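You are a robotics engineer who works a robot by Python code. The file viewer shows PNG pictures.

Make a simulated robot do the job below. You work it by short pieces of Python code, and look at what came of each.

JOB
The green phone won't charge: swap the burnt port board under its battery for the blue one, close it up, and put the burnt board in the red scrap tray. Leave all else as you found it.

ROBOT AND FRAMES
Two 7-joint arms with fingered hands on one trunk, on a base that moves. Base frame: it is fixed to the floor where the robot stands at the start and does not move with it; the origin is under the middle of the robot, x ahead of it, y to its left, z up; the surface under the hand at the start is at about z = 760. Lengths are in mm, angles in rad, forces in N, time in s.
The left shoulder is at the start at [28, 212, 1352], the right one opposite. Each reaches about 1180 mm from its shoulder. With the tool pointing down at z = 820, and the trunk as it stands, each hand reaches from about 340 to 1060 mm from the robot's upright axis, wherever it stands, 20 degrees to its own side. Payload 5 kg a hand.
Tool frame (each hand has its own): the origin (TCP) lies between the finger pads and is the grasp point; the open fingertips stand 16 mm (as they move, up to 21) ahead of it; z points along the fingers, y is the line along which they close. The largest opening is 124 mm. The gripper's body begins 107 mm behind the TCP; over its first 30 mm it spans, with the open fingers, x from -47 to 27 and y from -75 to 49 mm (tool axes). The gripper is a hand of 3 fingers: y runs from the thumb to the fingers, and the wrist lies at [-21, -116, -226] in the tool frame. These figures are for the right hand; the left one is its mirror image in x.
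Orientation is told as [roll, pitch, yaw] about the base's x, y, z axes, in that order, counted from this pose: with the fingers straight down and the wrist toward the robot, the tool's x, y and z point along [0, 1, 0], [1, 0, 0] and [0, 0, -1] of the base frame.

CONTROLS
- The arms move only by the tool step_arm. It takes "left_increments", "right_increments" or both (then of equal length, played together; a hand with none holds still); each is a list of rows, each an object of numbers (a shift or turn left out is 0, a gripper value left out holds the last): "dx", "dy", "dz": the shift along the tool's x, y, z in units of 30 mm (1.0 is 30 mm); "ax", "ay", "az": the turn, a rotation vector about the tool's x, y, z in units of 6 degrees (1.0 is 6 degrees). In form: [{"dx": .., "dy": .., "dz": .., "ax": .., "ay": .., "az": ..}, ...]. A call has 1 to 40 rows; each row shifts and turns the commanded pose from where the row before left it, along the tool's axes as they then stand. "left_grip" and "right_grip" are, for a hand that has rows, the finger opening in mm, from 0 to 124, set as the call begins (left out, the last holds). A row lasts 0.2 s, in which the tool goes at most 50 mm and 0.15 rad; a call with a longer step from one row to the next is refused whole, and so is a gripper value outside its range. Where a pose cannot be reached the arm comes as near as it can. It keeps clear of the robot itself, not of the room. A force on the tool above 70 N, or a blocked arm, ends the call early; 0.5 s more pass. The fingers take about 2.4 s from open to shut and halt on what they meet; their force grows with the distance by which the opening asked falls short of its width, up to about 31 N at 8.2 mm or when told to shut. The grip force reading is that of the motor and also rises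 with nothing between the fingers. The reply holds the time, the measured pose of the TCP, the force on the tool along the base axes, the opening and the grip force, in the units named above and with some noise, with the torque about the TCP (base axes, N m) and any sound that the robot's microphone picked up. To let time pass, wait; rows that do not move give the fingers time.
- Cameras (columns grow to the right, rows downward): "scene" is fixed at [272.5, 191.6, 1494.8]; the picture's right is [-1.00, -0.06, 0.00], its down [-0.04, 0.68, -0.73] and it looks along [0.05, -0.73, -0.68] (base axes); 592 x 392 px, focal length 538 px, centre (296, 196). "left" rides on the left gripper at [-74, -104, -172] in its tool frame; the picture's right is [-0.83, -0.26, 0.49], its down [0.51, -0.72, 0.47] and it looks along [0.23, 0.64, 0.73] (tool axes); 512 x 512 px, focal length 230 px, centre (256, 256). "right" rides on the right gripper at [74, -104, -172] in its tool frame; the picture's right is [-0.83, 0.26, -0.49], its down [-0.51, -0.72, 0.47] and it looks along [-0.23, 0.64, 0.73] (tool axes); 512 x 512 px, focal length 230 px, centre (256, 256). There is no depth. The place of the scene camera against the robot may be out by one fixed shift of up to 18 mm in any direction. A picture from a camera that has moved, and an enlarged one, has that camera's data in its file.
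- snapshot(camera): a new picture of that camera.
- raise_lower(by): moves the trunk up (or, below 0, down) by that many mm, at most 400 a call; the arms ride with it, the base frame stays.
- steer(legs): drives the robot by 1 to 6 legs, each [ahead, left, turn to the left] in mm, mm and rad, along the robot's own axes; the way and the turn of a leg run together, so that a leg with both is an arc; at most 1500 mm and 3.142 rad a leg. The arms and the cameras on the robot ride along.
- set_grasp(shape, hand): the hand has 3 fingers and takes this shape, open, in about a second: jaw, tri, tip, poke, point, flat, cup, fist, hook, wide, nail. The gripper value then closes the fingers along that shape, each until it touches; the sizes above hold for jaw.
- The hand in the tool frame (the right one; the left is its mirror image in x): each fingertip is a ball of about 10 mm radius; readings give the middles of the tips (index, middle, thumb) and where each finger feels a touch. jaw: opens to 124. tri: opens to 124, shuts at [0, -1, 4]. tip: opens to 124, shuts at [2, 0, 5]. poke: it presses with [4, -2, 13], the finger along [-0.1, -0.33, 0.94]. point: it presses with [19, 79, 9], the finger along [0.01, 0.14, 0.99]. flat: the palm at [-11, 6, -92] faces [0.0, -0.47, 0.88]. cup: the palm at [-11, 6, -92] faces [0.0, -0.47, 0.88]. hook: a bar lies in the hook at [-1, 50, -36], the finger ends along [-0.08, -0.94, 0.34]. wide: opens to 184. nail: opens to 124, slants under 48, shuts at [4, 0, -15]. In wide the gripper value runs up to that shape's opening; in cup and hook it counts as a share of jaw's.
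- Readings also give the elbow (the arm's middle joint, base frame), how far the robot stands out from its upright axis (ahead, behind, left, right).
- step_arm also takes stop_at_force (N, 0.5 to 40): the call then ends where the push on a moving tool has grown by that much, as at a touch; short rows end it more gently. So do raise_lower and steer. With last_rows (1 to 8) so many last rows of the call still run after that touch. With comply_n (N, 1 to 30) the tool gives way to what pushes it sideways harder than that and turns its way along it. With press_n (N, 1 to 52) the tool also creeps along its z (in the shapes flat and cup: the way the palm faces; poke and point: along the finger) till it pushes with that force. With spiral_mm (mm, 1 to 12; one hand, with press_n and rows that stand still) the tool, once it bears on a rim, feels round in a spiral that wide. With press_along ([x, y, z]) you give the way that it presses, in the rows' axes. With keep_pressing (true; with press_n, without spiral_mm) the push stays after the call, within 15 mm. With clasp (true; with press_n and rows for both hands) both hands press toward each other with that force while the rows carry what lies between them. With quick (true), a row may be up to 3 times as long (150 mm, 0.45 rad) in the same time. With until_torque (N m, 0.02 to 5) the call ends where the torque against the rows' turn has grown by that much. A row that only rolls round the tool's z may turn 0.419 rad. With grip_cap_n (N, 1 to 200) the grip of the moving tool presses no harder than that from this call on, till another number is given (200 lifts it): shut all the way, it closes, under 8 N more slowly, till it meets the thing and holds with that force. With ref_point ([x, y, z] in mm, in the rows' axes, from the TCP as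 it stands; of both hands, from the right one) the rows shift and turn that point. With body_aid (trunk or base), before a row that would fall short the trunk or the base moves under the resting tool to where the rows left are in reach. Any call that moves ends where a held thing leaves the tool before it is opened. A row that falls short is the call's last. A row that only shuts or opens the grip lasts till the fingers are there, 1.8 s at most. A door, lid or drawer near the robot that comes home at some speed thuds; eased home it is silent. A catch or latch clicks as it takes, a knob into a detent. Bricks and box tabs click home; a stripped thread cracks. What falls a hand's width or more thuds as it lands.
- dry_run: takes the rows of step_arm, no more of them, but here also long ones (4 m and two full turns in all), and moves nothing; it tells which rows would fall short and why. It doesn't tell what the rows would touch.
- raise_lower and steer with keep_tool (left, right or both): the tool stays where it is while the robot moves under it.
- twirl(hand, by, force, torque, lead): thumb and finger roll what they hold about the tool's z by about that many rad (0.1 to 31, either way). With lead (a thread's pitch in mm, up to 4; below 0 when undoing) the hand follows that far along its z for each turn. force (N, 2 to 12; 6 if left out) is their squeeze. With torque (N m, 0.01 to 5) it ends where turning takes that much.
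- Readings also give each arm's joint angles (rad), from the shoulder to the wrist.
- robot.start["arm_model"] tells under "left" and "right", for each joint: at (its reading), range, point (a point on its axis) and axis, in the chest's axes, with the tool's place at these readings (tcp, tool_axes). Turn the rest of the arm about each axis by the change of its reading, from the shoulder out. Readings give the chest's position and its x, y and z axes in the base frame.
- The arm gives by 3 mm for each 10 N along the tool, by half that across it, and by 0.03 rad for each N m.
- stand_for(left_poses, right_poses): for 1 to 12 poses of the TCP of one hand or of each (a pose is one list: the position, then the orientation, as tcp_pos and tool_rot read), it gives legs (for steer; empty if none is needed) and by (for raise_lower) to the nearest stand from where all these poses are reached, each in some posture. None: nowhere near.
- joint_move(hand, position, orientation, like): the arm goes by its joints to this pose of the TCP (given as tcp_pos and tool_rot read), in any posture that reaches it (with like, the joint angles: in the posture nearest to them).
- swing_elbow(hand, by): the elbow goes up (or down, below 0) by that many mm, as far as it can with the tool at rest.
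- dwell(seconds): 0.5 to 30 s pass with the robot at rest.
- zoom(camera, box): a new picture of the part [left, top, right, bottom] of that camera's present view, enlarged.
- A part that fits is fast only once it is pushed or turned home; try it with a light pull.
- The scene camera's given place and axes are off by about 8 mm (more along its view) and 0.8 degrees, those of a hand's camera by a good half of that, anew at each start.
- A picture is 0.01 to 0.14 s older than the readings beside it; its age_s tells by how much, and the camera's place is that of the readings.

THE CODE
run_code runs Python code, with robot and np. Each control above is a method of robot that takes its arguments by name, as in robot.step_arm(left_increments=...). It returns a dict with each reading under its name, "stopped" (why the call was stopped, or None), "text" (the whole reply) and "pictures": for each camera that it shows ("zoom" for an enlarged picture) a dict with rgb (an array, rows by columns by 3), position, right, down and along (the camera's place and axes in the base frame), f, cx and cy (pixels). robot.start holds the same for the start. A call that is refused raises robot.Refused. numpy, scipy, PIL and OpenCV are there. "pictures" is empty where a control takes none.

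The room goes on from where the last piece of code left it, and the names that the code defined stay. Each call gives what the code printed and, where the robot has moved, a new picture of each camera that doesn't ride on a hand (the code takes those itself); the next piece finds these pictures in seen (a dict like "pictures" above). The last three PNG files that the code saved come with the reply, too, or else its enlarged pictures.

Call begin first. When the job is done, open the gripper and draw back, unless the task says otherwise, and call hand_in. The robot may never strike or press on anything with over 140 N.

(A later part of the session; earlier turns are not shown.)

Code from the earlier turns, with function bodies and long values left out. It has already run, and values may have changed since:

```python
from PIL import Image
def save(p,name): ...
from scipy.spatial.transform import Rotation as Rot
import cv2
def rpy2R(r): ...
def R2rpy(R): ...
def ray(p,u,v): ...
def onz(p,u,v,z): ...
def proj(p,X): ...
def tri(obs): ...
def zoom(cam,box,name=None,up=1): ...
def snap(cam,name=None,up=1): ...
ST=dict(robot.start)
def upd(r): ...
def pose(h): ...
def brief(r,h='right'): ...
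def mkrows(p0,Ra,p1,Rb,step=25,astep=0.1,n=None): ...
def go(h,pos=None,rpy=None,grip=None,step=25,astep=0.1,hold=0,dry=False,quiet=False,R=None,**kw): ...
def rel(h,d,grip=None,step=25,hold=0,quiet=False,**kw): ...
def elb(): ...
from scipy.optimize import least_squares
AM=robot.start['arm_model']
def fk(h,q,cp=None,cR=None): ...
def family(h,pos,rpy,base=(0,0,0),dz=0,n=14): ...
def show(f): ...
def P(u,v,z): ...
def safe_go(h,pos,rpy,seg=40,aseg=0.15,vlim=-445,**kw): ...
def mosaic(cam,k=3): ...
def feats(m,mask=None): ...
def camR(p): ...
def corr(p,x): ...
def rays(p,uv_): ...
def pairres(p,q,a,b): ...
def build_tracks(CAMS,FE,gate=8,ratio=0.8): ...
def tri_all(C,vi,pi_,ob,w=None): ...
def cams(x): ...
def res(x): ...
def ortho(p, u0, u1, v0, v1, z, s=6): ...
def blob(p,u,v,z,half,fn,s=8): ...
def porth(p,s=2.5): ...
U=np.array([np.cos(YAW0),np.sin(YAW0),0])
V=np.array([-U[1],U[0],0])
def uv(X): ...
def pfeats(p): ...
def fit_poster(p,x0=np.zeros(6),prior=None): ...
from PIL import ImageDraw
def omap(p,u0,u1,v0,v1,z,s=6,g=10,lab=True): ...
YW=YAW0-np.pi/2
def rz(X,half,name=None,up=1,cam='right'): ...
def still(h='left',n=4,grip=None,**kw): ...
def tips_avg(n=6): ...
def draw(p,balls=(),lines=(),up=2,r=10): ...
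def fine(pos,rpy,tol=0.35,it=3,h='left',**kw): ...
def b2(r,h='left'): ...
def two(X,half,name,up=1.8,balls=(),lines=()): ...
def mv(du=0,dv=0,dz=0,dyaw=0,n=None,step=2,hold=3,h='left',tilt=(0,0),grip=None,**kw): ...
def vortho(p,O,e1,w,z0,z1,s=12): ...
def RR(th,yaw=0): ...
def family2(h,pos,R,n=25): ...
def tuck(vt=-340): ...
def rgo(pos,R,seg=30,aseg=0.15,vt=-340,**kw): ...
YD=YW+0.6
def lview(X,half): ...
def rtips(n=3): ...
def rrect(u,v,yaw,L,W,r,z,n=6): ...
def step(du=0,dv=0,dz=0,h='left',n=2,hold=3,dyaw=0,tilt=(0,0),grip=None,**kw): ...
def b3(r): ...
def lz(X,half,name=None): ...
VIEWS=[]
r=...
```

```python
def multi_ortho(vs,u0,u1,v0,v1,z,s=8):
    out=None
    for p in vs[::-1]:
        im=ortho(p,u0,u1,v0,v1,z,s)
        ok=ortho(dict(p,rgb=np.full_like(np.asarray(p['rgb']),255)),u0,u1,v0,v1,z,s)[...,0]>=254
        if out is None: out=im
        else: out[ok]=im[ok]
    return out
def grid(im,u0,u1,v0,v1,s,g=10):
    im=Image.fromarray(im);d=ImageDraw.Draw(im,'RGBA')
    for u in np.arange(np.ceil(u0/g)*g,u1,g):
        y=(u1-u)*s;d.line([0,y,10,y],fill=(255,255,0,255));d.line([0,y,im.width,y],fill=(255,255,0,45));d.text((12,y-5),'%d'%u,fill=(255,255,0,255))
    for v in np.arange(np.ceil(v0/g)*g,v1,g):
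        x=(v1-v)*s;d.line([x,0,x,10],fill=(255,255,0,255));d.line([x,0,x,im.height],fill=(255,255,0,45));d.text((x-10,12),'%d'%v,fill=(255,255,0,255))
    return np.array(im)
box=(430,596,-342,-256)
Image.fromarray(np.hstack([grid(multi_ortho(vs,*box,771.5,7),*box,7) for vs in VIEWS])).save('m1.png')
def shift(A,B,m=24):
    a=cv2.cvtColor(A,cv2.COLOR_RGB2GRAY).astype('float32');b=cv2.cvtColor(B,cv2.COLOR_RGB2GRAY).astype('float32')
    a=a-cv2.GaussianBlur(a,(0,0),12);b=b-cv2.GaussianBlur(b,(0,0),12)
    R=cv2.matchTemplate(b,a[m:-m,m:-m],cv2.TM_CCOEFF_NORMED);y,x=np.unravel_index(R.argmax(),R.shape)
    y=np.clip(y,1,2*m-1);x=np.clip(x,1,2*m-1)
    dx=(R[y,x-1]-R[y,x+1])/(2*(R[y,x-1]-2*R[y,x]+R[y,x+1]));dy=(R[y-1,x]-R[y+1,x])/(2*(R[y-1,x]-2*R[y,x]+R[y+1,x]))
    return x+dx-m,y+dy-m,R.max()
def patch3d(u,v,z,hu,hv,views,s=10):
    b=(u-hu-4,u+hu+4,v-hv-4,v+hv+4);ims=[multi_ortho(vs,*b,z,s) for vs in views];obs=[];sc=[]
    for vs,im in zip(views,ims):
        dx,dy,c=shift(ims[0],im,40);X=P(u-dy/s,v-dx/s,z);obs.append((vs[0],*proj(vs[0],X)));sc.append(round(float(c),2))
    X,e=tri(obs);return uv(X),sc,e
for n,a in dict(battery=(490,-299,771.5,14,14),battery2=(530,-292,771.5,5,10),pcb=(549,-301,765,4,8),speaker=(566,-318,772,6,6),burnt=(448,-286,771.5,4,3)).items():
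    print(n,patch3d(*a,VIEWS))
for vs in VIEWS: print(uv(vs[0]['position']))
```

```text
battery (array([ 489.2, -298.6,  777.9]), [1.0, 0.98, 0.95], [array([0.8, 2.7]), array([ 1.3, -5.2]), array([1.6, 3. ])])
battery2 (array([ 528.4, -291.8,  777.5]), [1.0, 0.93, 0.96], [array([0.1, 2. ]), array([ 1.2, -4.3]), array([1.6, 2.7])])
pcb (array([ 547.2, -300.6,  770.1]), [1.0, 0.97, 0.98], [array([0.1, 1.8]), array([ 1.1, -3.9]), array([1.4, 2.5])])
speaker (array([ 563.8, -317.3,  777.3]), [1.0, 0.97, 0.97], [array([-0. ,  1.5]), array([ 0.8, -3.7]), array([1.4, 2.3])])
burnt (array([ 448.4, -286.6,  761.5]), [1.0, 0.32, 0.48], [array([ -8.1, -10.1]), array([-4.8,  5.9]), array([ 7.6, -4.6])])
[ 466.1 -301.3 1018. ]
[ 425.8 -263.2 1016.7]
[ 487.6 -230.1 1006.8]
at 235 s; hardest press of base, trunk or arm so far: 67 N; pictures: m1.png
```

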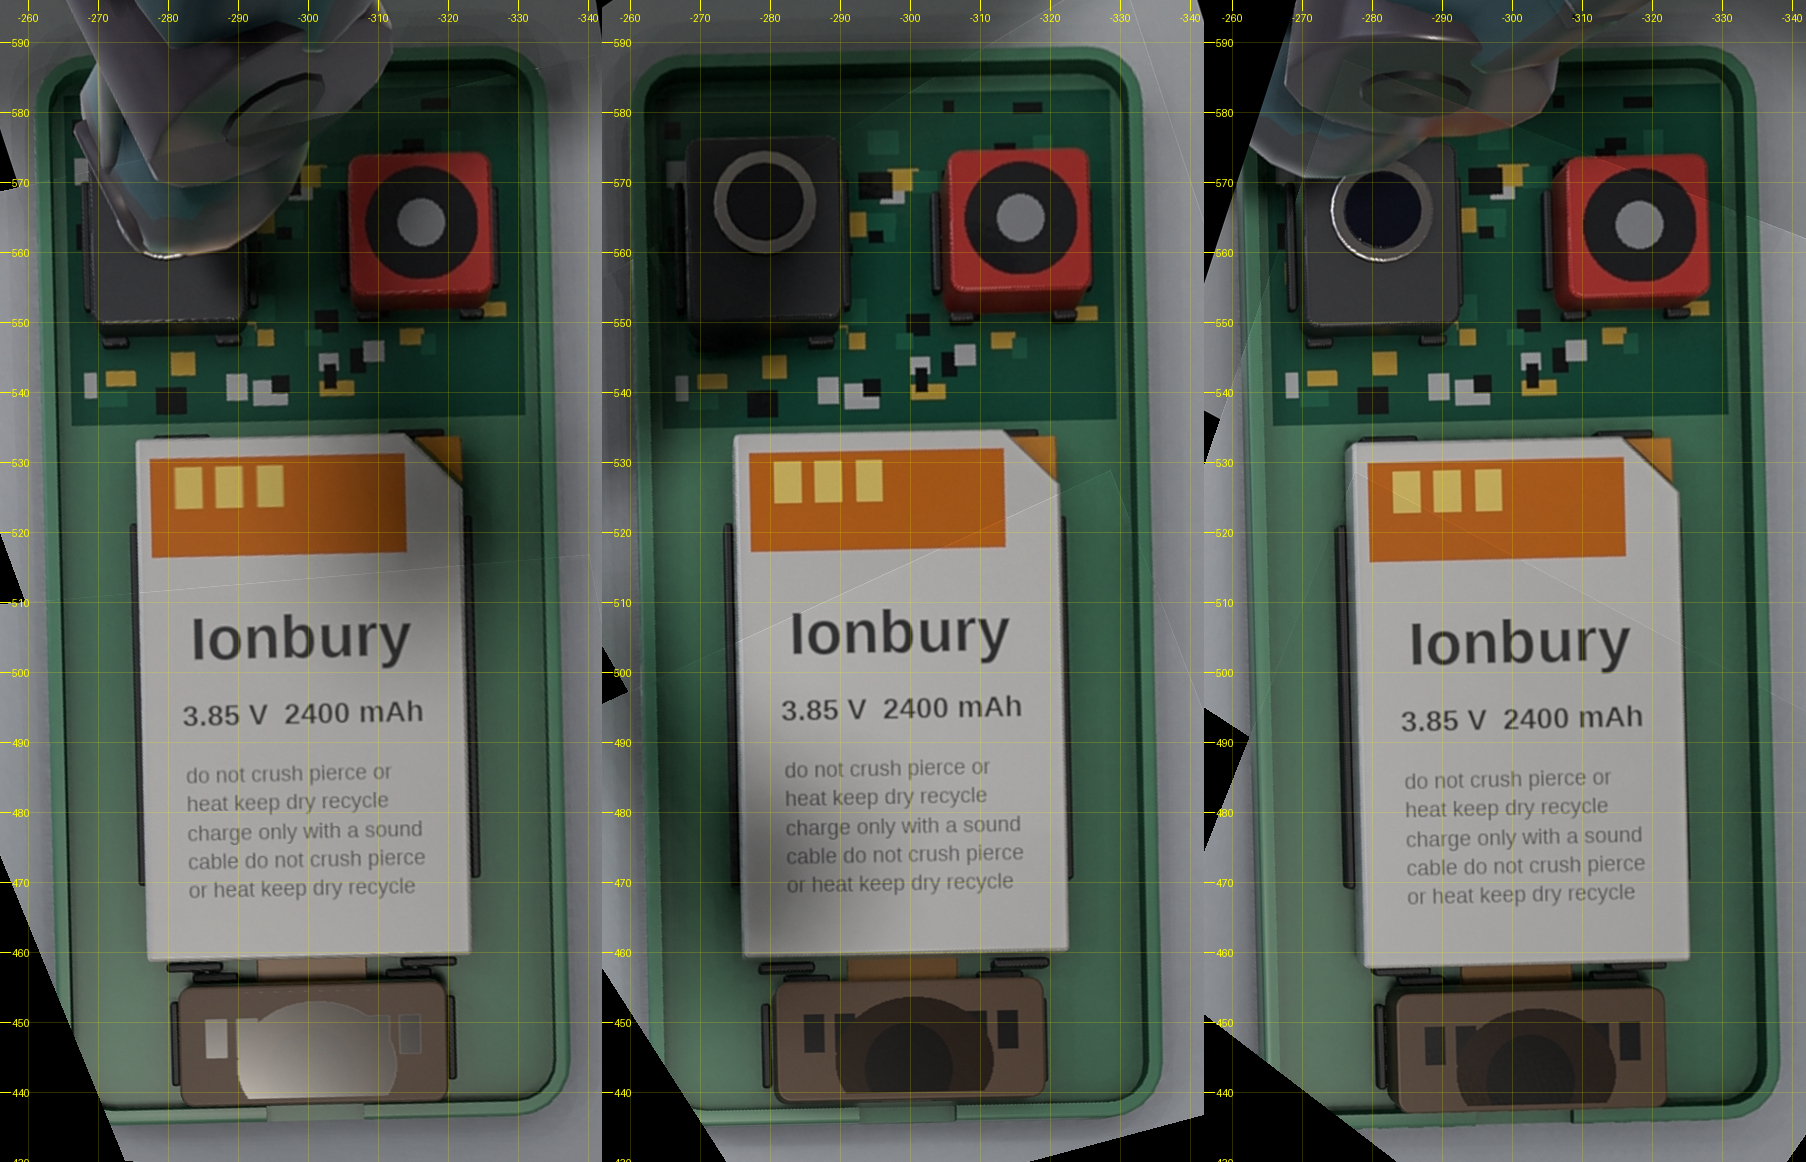

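```python
for th in(0.1,0.25):
    print(th);show(family2('right',P(492,-299,782),RR(th),13))
r=go('left',P(560,-200,870),[0,0,YW],quiet=True,step=15);b3(r);elb()
r=upd(robot.set_grasp(shape='poke',hand='left'));print(r['left_fingertips'],r['left_finger_gap'])
```

```text
0.1
  q [ 1.01  0.76 -1.2   1.65  1.61 -1.09 -1.34] elbow u,v,z 90 -580 1099
  q [ 0.88  0.71 -1.    1.65  1.51 -1.21 -1.34] elbow u,v,z 74 -556 1059
  q [ 0.76  0.63 -0.8   1.65  1.4  -1.34 -1.36] elbow u,v,z 61 -523 1018
  q [ 0.65  0.53 -0.6   1.65  1.28 -1.49 -1.4 ] elbow u,v,z 53 -478 977
  q [ 0.56  0.39 -0.4   1.65  1.13 -1.65 -1.46] elbow u,v,z 53 -418 939
  q [ 0.51  0.21 -0.2   1.65  0.94 -1.82 -1.56] elbow u,v,z 65 -343 911
  q [ 0.49  0.02  0.    1.65  0.71 -1.97 -1.71] elbow u,v,z 90 -261 899
0.25
  q [ 0.98  0.82 -1.2   1.73  1.56 -0.95 -1.4 ] elbow u,v,z 62 -591 1102
  q [ 0.84  0.77 -1.    1.73  1.48 -1.06 -1.41] elbow u,v,z 45 -568 1063
  q [ 0.71  0.69 -0.8   1.73  1.38 -1.19 -1.43] elbow u,v,z 31 -536 1022
  q [ 0.6   0.58 -0.6   1.73  1.27 -1.34 -1.47] elbow u,v,z 21 -490 979
  q [ 0.5   0.44 -0.4   1.73  1.14 -1.51 -1.53] elbow u,v,z 19 -429 938
  q [ 0.44  0.25 -0.2   1.73  0.98 -1.69 -1.63] elbow u,v,z 30 -351 905
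  q [ 0.42  0.04  0.    1.73  0.77 -1.86 -1.78] elbow u,v,z 57 -263 890
L [ 559.4 -200.   870.1] F [ 0.1 -0.8  0. ] T [-0.   -0.02  0.02] gap 108.6 | R [ 379.5 -298.5  839.5] F [-0.   0.1  0.2] gap 91.5 []
left elbow [ 528.9  165.4 1047.5] u,v 442 334 q [0.908, 0.611, -0.963, 1.84, 1.066, -1.108, -0.284]
right elbow [-288.  -241.5  911.3] u,v -190 -324 q [-0.031, 0.353, 0.03, 2.171, 1.173, -1.304, -2.007]
[[-3.6, 8.1, 5.6], [12.7, -4.0, -54.3], [-13.7, 0.9, -46.0]] 0.0
at 238 s; hardest press of base, trunk or arm so far: 67 N; pictures: scene
```

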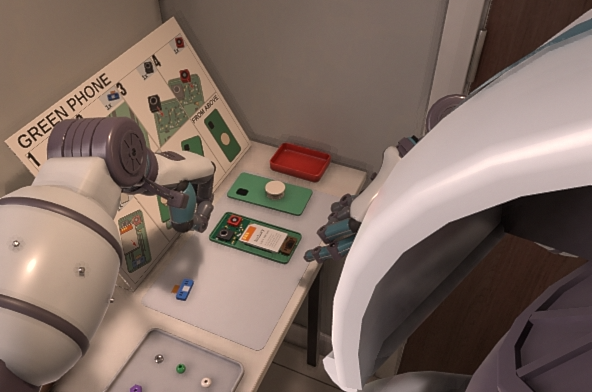

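```python
r=rgo(P(470,-299,830),RR(0.15,0.02),seg=25,aseg=0.12,grip=56)
elb()
snap('left','l3',1.5);snap('right','r3',1.5)
```

```text
1 6 [ 394.3 -298.5  839.5] relbow [-153.6 -343.6  905.6] None
2 6 [ 410.1 -298.3  834.8] relbow [-117.  -361.2  908.2] None
3 6 [ 425.7 -299.1  834.7] relbow [ -73.7 -370.6  904.7] None
4 6 [ 438.  -299.4  834. ] relbow [ -41.6 -379.   908.3] None
5 6 [ 455.3 -299.8  829.8] relbow [  -3.8 -386.   913.3] None
 swing -22.982904741049254 [  14.4 -327.9  895.5] None False
6 6 [ 471.  -298.7  831. ] relbow [  47.2 -352.8  908.6] None
t 245.1 stop None | right pos [343.1, -439.7, 831.0] rot [-0.143, 0.005, 1.249] F [0.1, 0.0, -0.1] T [0.02, -0.02, -0.02] gap 56.2 gf 0.0
   > right joints allow a turn about the tool's z of: [1.396, -2.967]
   > hardest press of base, trunk or arm so far: 67 N
left elbow [ 530.9  163.8 1046.8] u,v 445 333 q [0.909, 0.611, -0.963, 1.84, 1.068, -1.11, -0.284]
right elbow [ -74.2 -348.1  908.6] u,v 47 -353 q [0.482, 0.241, -0.176, 1.796, 0.991, -1.874, -1.508]
at 245 s; hardest press of base, trunk or arm so far: 67 N; pictures: scene, l3.png, r3.png
```

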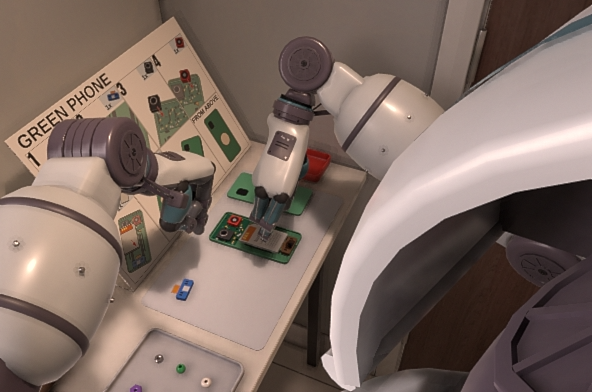

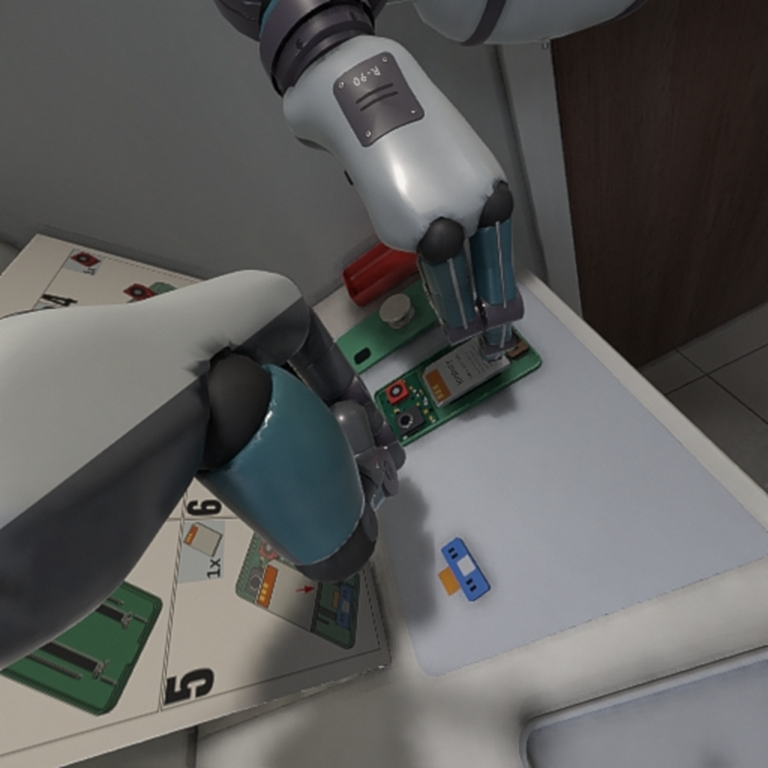

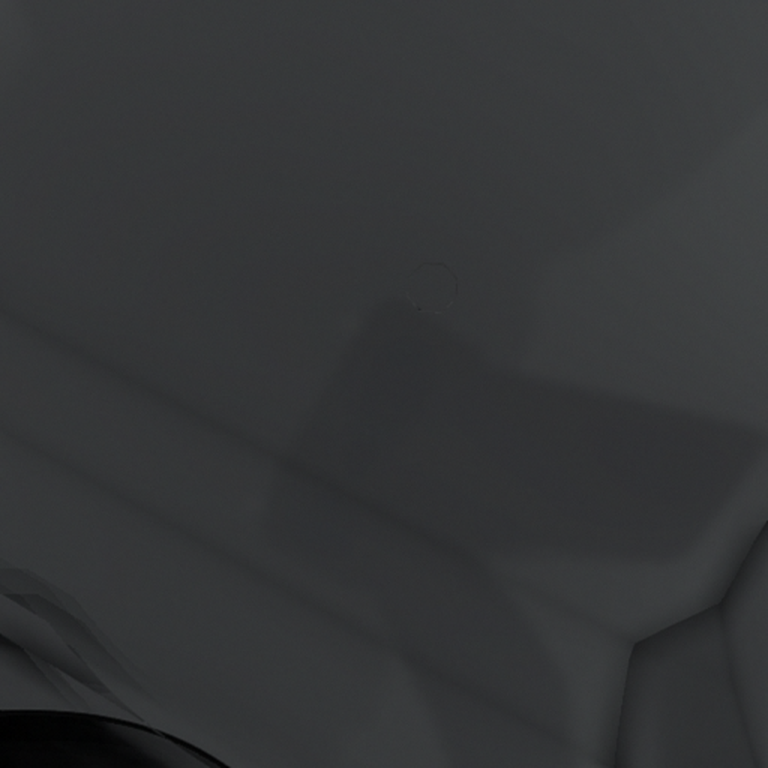

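```python
def camclear(q,cp=None,cR=None):
    p,R,pts=fk('right',q,cp,cR);c=p+R@np.array([74,-104,-172.]);w=pts[5];e=pts[3];d=(e-w)/np.linalg.norm(e-w)
    t=(c-w)@d;return round(t),round(np.linalg.norm(c-w-t*d))
print('now',camclear(ST['right_joint angles']),'before',camclear([0.117,0.298,-0.065,1.929,1.138,-1.264,-2.122]),camclear([-0.049,0.44,0.67,2.492,0.782,-1.721,0.0]))
def family3(h,pos,R,du,dv,dz=0,n=19,rng=(-1.2,0.6),q0=None):
    cp=np.array(ST['chest position'])+P(du,dv,dz);cR=np.array(ST['chest axes']).T
    lo,hi=np.array(AM[h]['range']).T;out=[];q=np.array(ST[h+'_joint angles'] if q0 is None else q0)
    for q3 in np.linspace(*rng,n):
        def res(x):
            p,Rr,_=fk(h,np.insert(x,2,q3),cp,cR)
            return np.r_[(p-pos)/200,Rot.from_matrix(Rr.T@R).as_rotvec()]
        s=least_squares(res,np.clip(np.delete(q,2),np.delete(lo,2)+.03,np.delete(hi,2)-.03),bounds=(np.delete(lo,2)+.02,np.delete(hi,2)-.02),max_nfev=60)
        if s.cost<1e-7:
            qq=np.insert(s.x,2,q3);out.append((qq,fk(h,qq,cp,cR)[2][3],camclear(qq,cp,cR)))
    return out
for du,dv in((0,0),(0,80),(0,150),(-80,100)):
    for th in(0.1,0.3):
        f=[x for x in family3('right',P(492,-299,782),RR(th),du,dv) if x[1]@V>-420]
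        q,e,c=min(f,key=lambda x:x[1]@V);print(du,dv,th,np.round(q,2),uv(e),c)
```

```text
now (105, 33) before (43, 101) (33, 105)
0 0 0.1 [ 0.56  0.39 -0.4   1.65  1.13 -1.65 -1.46] [  53.2 -418.   938.5] (98, 49)
0 0 0.3 [ 0.45  0.37 -0.3   1.75  1.08 -1.55 -1.6 ] [  11.3 -395.7  919.2] (89, 64)
0 80 0.1 [ 0.65  0.56 -0.5   1.55  1.32 -1.55 -1.53] [  48.2 -412.2  986.3] (93, 59)
0 80 0.3 [ 0.53  0.57 -0.4   1.66  1.28 -1.43 -1.65] [   4.2 -402.3  969.4] (82, 74)
0 150 0.1 [ 0.84  0.76 -0.8   1.44  1.59 -1.38 -1.62] [  51.5 -419.6 1066.5] (80, 75)
0 150 0.3 [ 0.67  0.76 -0.6   1.54  1.51 -1.29 -1.74] [   4.  -404.8 1036. ] (70, 85)
-80 100 0.1 [ 0.88  0.53 -0.7   1.29  1.42 -1.47 -1.6 ] [  48.3 -406.3 1031.5] (86, 68)
-80 100 0.3 [ 0.76  0.57 -0.6   1.42  1.39 -1.35 -1.7 ] [   2.8 -406.3 1009.8] (74, 81)
at 245 s; hardest press of base, trunk or arm so far: 67 N; pictures: none, as the robot has not moved
```

```python
r=go('right',P(470,-299,825),R=RR(0.3,0.02),quiet=True);b3(r);elb()
def side(du,dv,keep='both'):
    hd=ST['robot x, y, heading'][2];d=P(du,dv,0);a=np.cos(hd)*d[0]+np.sin(hd)*d[1];l=-np.sin(hd)*d[0]+np.cos(hd)*d[1]
    r=upd(robot.steer(legs=[[float(a),float(l),0]],**({'keep_tool':keep} if keep else {})));b3(r);elb();print(r['robot x, y, heading'],camclear(r['right_joint angles']));return r
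for i in range(3):
    r=side(-7,57)
    if r['stopped'] or 'leant' in r['text'] or np.array(r['right_elbow'])@V<-430: break
snap('right','r3',1.5);
```

```text
L [ 560.8 -198.9  870.7] F [0.1 0.5 0.3] T [-0.01  0.01  0.02] gap 0.0 | R [ 469.3 -299.5  827.1] F [-0.2 -0.8  0.6] gap 56.2 []
left elbow [ 530.9  163.8 1046.8] u,v 445 333 q [0.911, 0.611, -0.963, 1.843, 1.066, -1.11, -0.283]
right elbow [-114.8 -348.6  906.9] u,v 9 -367 q [0.412, 0.3, -0.18, 1.866, 1.037, -1.712, -1.592]
L [ 559.1 -199.2  869.4] F [-0.  -1.1 -0.4] T [ 0.01 -0.04  0.01] gap 0.0 | R [ 469.5 -299.3  826.7] F [ 0.3 -0.8  0.3] gap 56.2 []
left elbow [ 534.6  166.6 1039.7] u,v 447 337 q [0.958, 0.496, -0.988, 1.742, 1.033, -1.126, -0.271]
right elbow [-105.3 -318.2  920.7] u,v 8 -335 q [0.454, 0.354, -0.136, 1.782, 1.101, -1.721, -1.658]
[16.0, 69.6, -0.705] (96, 54)
L [ 559.5 -199.2  869.3] F [ 0.   0.2 -0.8] T [0.02 0.02 0.  ] gap 0.0 | R [ 469.5 -299.   827.1] F [-0.2 -0.2 -0.5] gap 56.2 []
left elbow [ 535.   167.6 1039.3] u,v 447 338 q [1.004, 0.384, -1.009, 1.627, 1.005, -1.127, -0.269]
right elbow [ -90.9 -296.   934.4] u,v 14 -309 q [0.501, 0.405, -0.105, 1.688, 1.152, -1.731, -1.728]
[24.5, 119.4, -0.706] (93, 58)
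L [ 559.5 -198.8  869.7] F [-0.4  0.5 -0.2] T [ 0.   -0.01  0.02] gap 0.0 | R [ 469.9 -300.3  825.8] F [-0.3  0.6  0.1] gap 56.2 []
left elbow [ 529.8  168.3 1041.7] u,v 442 337 q [1.049, 0.271, -1.025, 1.496, 0.988, -1.121, -0.281]
right elbow [ -80.  -270.9  952.4] u,v 16 -282 q [0.559, 0.45, -0.086, 1.571, 1.192, -1.742, -1.808]
[39.5, 180.1, -0.705] (90, 63)
at 252 s; hardest press of base, trunk or arm so far: 67 N; pictures: scene, r3.png
```

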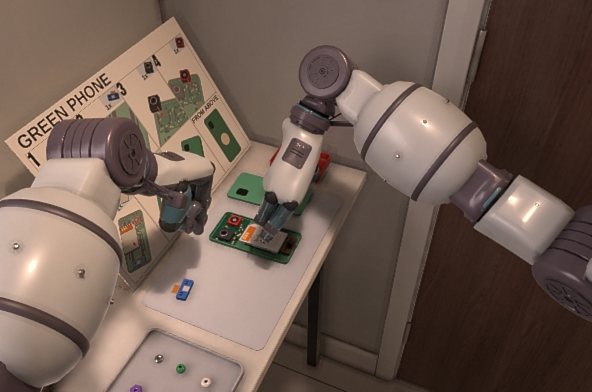

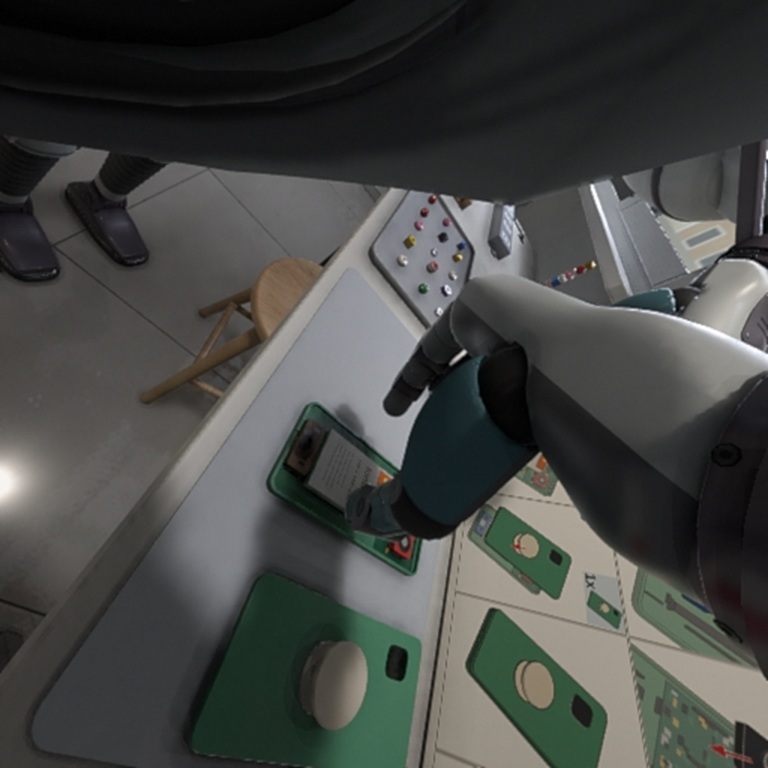

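```python
r=upd(robot.swing_elbow(hand='right',by=70));b3(r);elb();print(camclear(r['right_joint angles']))
def RL(a,b,yaw=YW):
    # a: top of the hand leans toward +U, b: leans toward +V
    return (Rot.from_rotvec(V*a)*Rot.from_rotvec(-U*b)).as_matrix()@rpy2R([0,0,yaw])
RP=RL(0.15,0.30);print('z',RP[:,2]@U,RP[:,2]@V,'finger',uv(100*RP@np.array([0.1,-0.33,0.94])))
TIPP=np.array([-3.6,8.1,5.6])
r=go('right',P(450,-299,825),R=RR(0.3,0.02),quiet=True);b3(r)
r=go('left',P(560,-240,840),R=RP,quiet=True,step=10,stop_at_force=4);b3(r)
r=go('left',P(548,-298,795)-RP@TIPP,R=RP,quiet=True,step=8,hold=2,stop_at_force=3);b3(r);elb()
T,TW=tips_avg(3);print([uv(x) for x in TW])
two(P(540,-298,780),50,'k4',balls=TW[:1]);snap('left','l3',1.5)
```

```text
L [ 559.8 -198.7  869.3] F [ 0.3 -0.2 -0.4] T [ 0.01 -0.02  0.03] gap 0.0 | R [ 470.  -300.7  825.7] F [-0.5 -1.   0. ] gap 56.2 []
left elbow [ 529.8  168.3 1041.7] u,v 442 337 q [1.049, 0.272, -1.025, 1.497, 0.988, -1.121, -0.281]
right elbow [-142.7 -346.9 1027.3] u,v -18 -375 q [0.648, 0.723, -0.443, 1.573, 1.477, -1.447, -1.735]
(80, 76)
z -0.14276370081881545 -0.29552020666133955 finger [ -5.    3.7 -99.9]
L [ 559.9 -198.7  869.6] F [ 0.1 -0.2  0. ] T [ 0.   -0.01 -0.01] gap 0.0 | R [ 447.5 -297.5  825.1] F [0.4 0.6 0.4] gap 56.2 []
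L [ 558.7 -240.6  839.2] F [0.5 1.2 0.4] T [0.   0.02 0.03] gap 0.0 | R [ 447.8 -297.5  825.1] F [-0.7 -0.1 -0.5] gap 56.2 []
L [ 552.8 -288.1  799.2] F [ 0.3 -0.1 -0.1] T [-0.02  0.02 -0.03] gap 0.0 | R [ 447.7 -297.4  825. ] F [-0.1 -0.3  0.1] gap 56.2 []
left elbow [460.4 129.  998. ] u,v 390 276 q [0.934, 0.115, -0.916, 1.182, 1.243, -0.813, -0.634]
right elbow [-160.9 -345.4 1026.7] u,v -35 -379 q [0.599, 0.754, -0.422, 1.623, 1.491, -1.433, -1.73]
[array([ 548.1, -291.4,  797.1]), array([ 574. , -267.6,  850.1]), array([ 551.1, -268.8,  846.8])]
at 262 s; hardest press of base, trunk or arm so far: 67 N; pictures: scene, k4.png, l3.png
```

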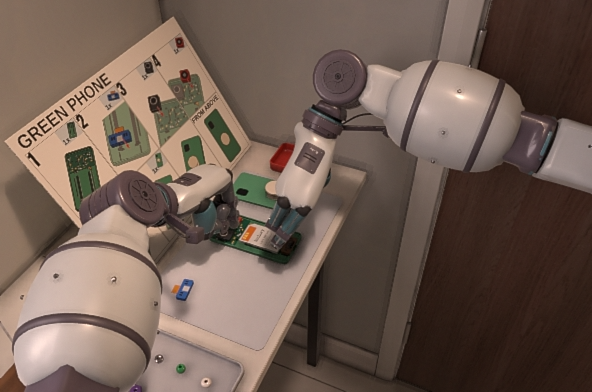

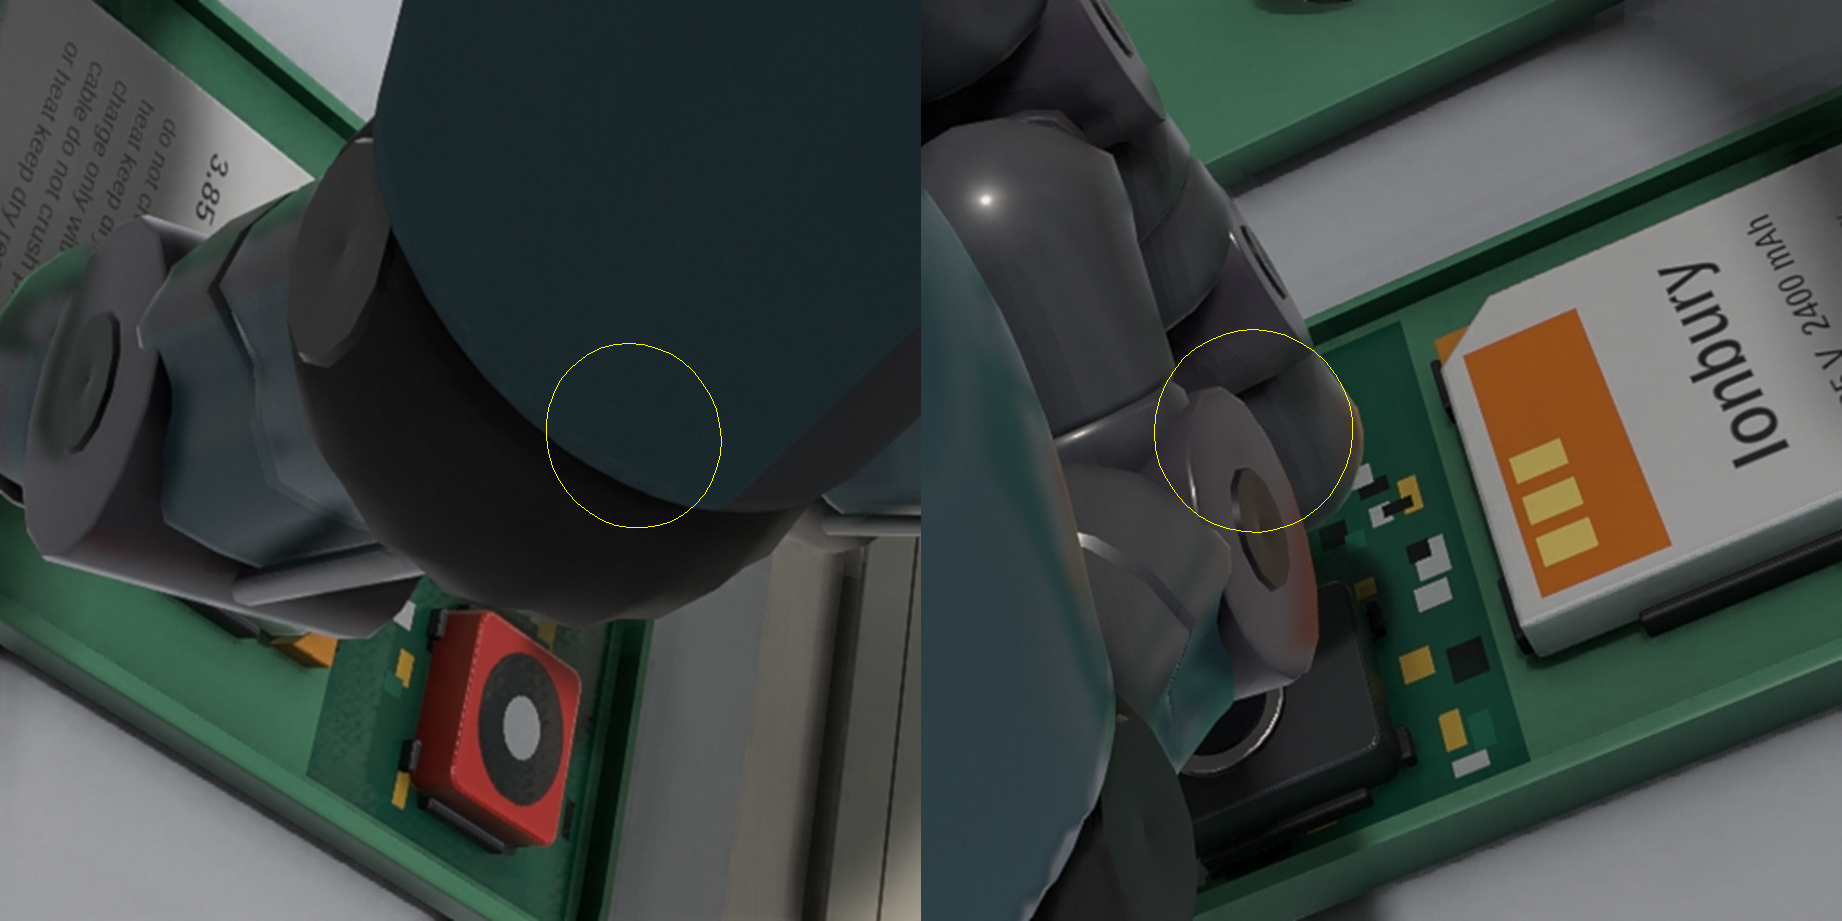

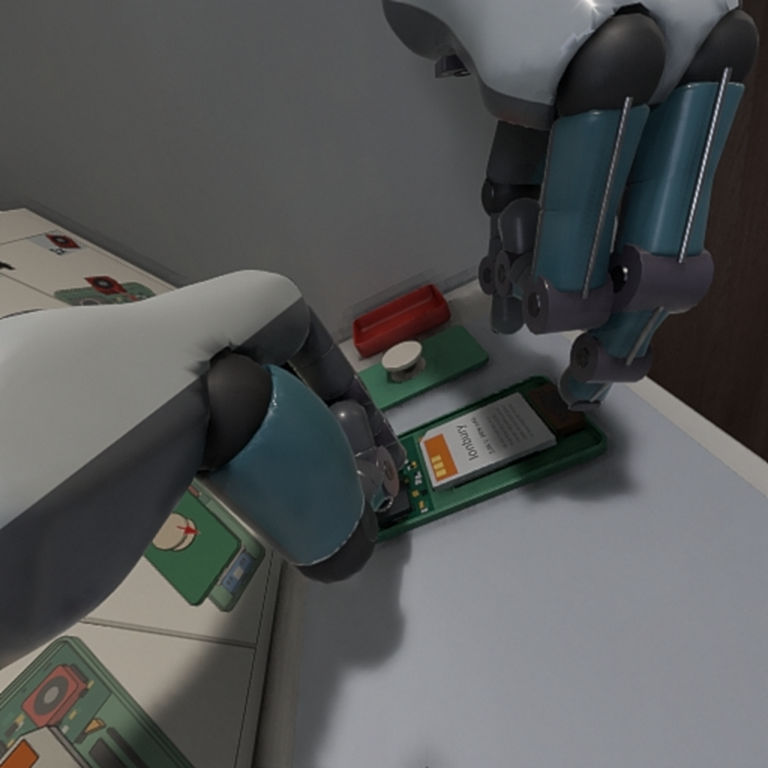

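```python
r=step(du=-1.5,dv=-7,dz=-14,n=6,stop_at_force=2);b3(r)
T,TW=tips_avg(3);print(T[0],[uv(x) for x in TW])
b=lz(P(540,-298,772),40)
Image.fromarray(np.hstack([draw(b,TW[:1],up=1.6,r=9)[:800],omap(b,505,585,-335,-262,772.3,10)])).save('m1.png')
```

```text
L [ 552.7 -295.   784.5] F [ 0.2  0.3 -0.2] T [-0.01  0.01  0.02] gap 0.0 | R [ 447.8 -297.4  825. ] F [ 0.2 -0.1 -0.2] gap 56.2 []
[-4.2  2.3  3.5] [array([ 548.1, -298.3,  782.5]), array([ 574. , -274.5,  835.6]), array([ 551.1, -275.7,  832.2])]
at 265 s; hardest press of base, trunk or arm so far: 67 N; pictures: scene, m1.png
```

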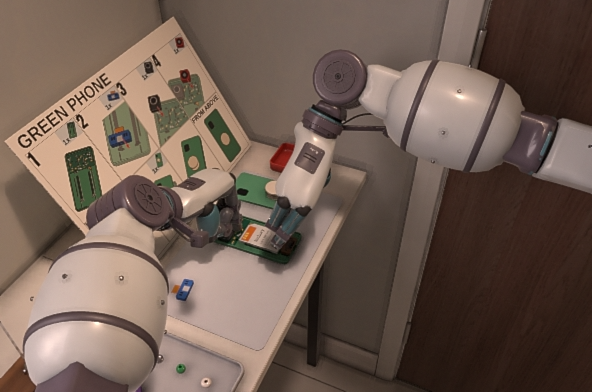

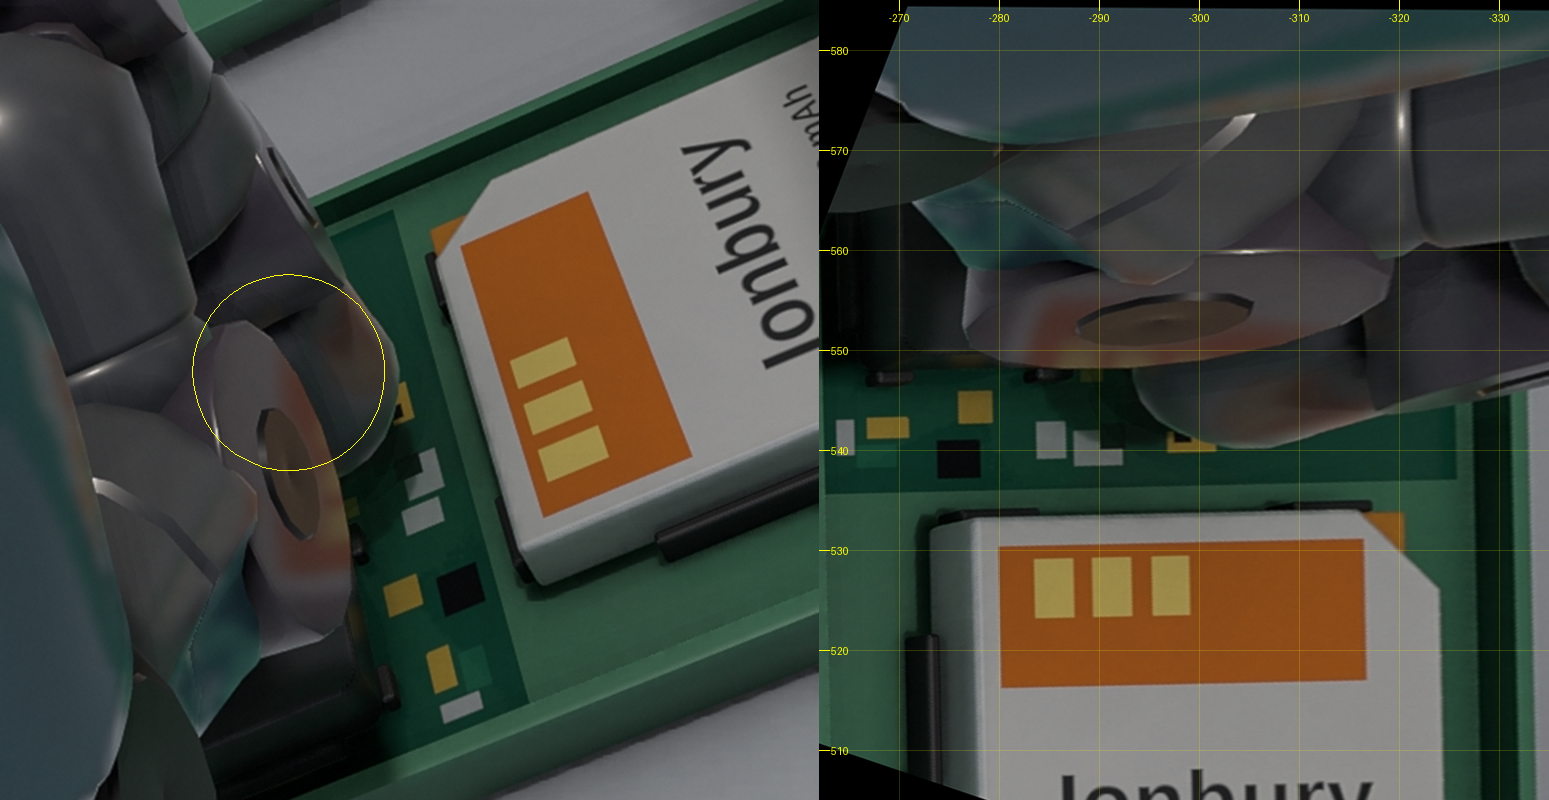

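```python
r=step(du=-2,dv=-2.5,dz=-2,n=3,stop_at_force=2);b3(r)
r=step(dz=-10,n=14,stop_at_force=3);b3(r)
r=upd(robot.dwell(seconds=0.5));b3(r)
def touches(h):
    p,R=pose(h);t=ST.get(h+'_touch')
    if t and (h+'_touch') in ST['text']: print(h,'touch',[None if x is None else uv(p+R@np.array(x)) for x in t])
    else: print(h,'no touch')
touches('left')
RB=RR(0.25,0.02)
r=go('right',P(488,-299,806),R=RB,quiet=True,step=8,hold=2,stop_at_force=3,grip=52);b3(r);elb()
TWR=rtips();print(ST['right_fingertips'])
two(P(490,-299,780),50,'k4',balls=TWR[[0,2]]);snap('left','l3',1.5)
```

```text
L [ 549.4 -298.9  781.4] F [ 0.4 -0.   0.3] T [-0.    0.01  0.05] gap 0.0 | R [ 447.8 -297.4  825. ] F [ 0.2  0.1 -0.1] gap 56.2 []
L [ 549.5 -298.3  778.1] F [0.9 0.2 2. ] T [-0.03 -0.    0.02] gap 0.0 | R [ 447.7 -297.3  825. ] F [-0.1  0.3  0.1] gap 56.2 ['stopped in row 10 (left hand): the force on the tool changed by as much as was asked; the commanded pose now l']
L [ 549.5 -298.4  778.3] F [-0.1 -0.3  1.5] T [-0.02 -0.02 -0.03] gap 0.0 | R [ 447.6 -297.3  825. ] F [ 0.   0.2 -0.3] gap 56.2 []
left touch [array([ 550.8, -304. ,  766. ]), None, None]
L [ 549.6 -298.3  777.8] F [-0.  -0.2  0.3] T [-0.02  0.05  0.  ] gap 0.0 | R [ 489.2 -299.5  805.2] F [ 0.1 -0.1 -0.1] gap 52.1 []
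left elbow [449.  119.1 996.9] u,v 383 263 q [0.925, 0.084, -0.916, 1.122, 1.253, -0.791, -0.681]
right elbow [-107.1 -352.6 1021.5] u,v 18 -368 q [0.709, 0.672, -0.492, 1.473, 1.443, -1.477, -1.738]
right tips [array([ 489.2, -264.2,  800.8]), array([ 487.6, -304.2,  862.8]), array([ 490.8, -336.9,  801.4])]
[[0.1, 35.3, 4.3], [-12.6, -5.0, -56.3], [0.3, -37.5, 4.0]]
at 274 s; hardest press of base, trunk or arm so far: 67 N; pictures: scene, k4.png, l3.png
```

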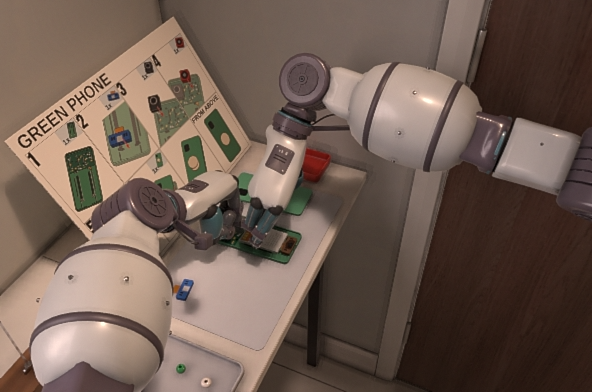

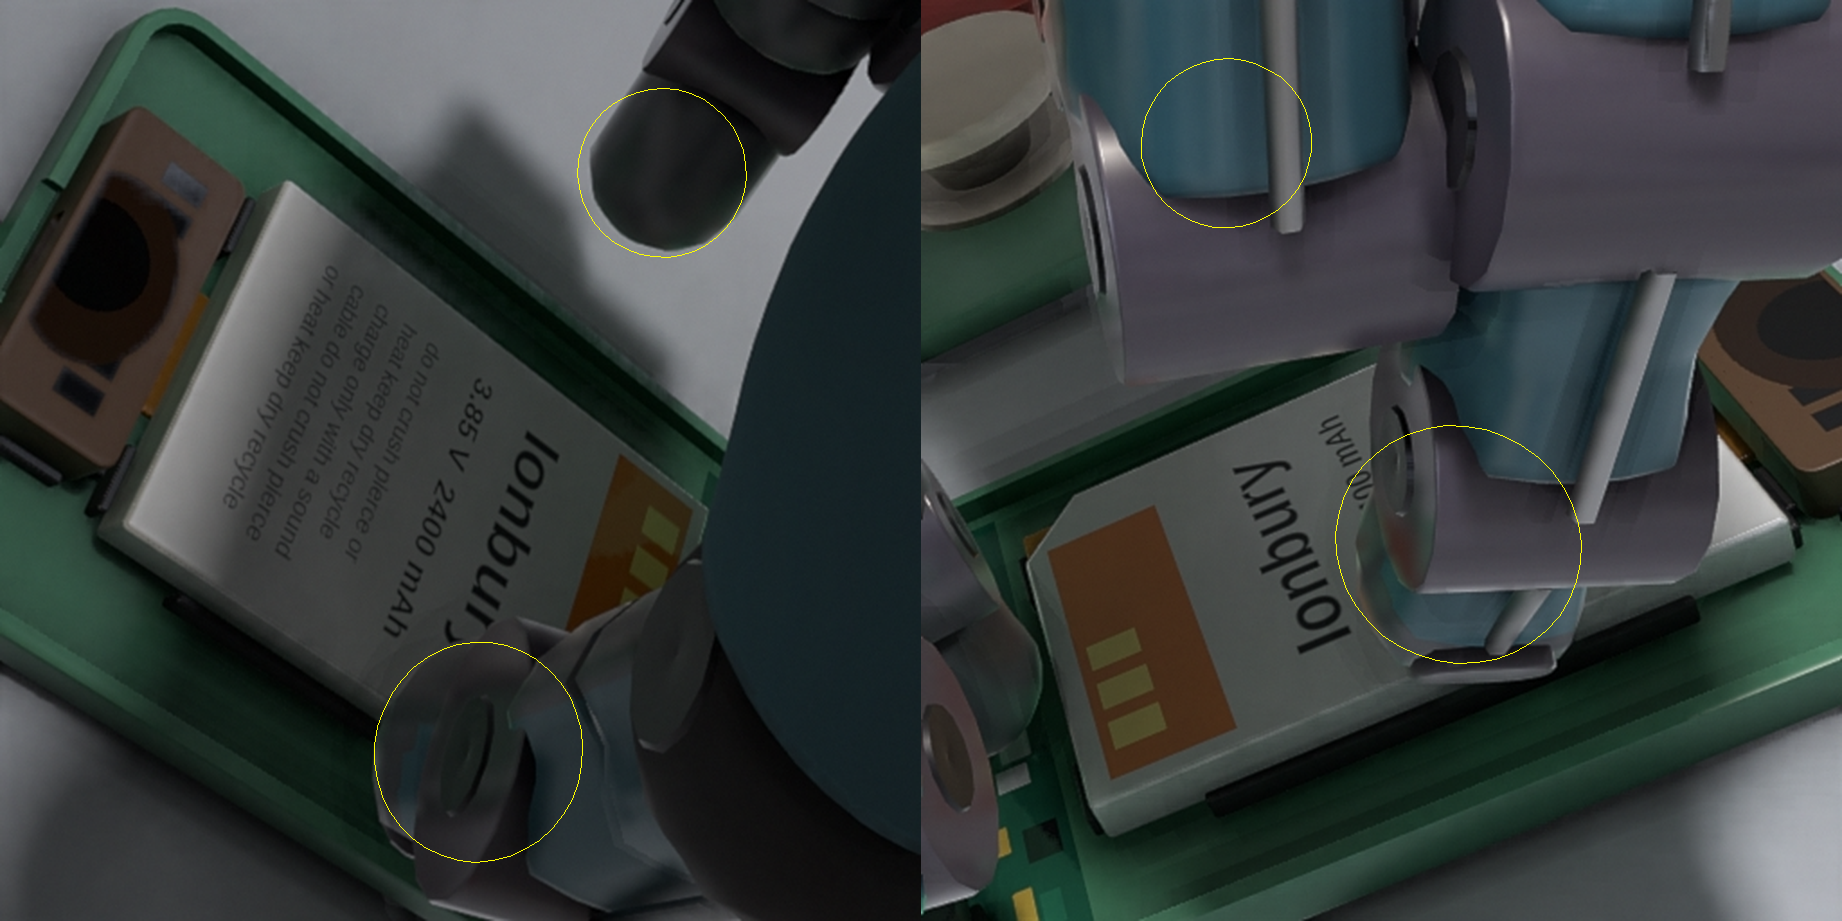

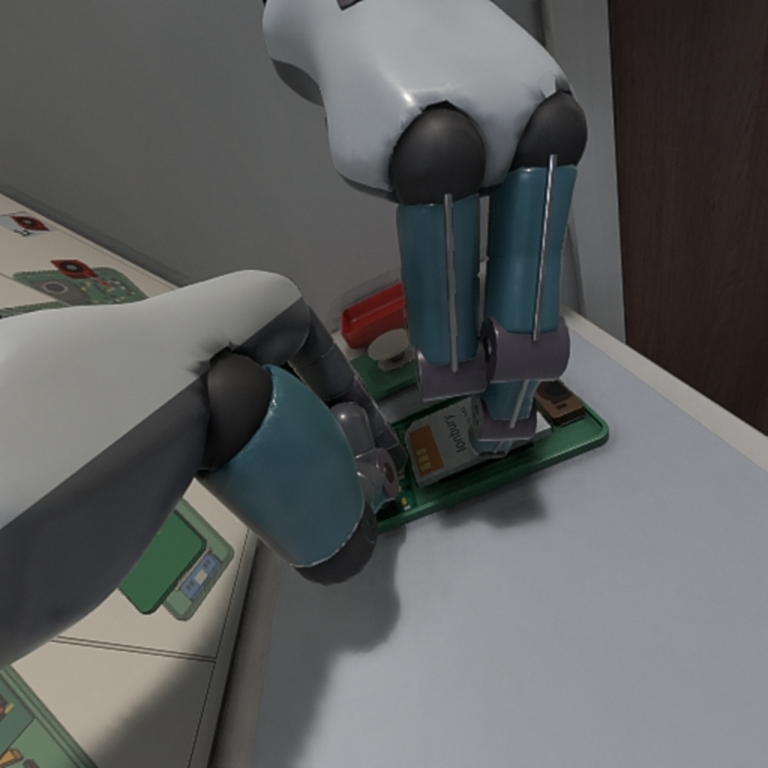

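```python
RB=RR(0.15,0.02)
r=go('right',P(496,-298.5,792),R=RB,quiet=True,step=4,astep=0.04,hold=2,stop_at_force=3,grip=44);b3(r);elb()
still('right');TWR=rtips();print(ST['right_fingertips'],camclear(ST['right_joint angles']))
a,b=two(P(494,-299,776),45,'k4',balls=TWR[[0,2]])
Image.fromarray(np.hstack([omap(x,450,540,-345,-255,772.8,9) for x in(a,b)])).save('m1.png')
```

```text
L [ 549.6 -298.3  777.8] F [-0.1 -0.3  0.4] T [0.02 0.02 0.02] gap 0.0 | R [ 496.9 -298.   793.8] F [-0.1 -0.  -0.3] gap 45.9 []
left elbow [449.  119.1 996.9] u,v 383 263 q [0.925, 0.084, -0.916, 1.122, 1.253, -0.791, -0.681]
right elbow [ -78.5 -354.9 1024.7] u,v 45 -361 q [0.77, 0.632, -0.538, 1.379, 1.431, -1.538, -1.702]
right tips [array([ 497.2, -266.4,  788.7]), array([ 500.5, -302.2,  852.2]), array([ 496.9, -330.4,  789.9])]
[[-0.1, 31.6, 5.1], [-12.2, -4.4, -57.2], [1.2, -32.4, 3.8]] (86, 68)
at 279 s; hardest press of base, trunk or arm so far: 67 N; pictures: scene, k4.png, m1.png
```

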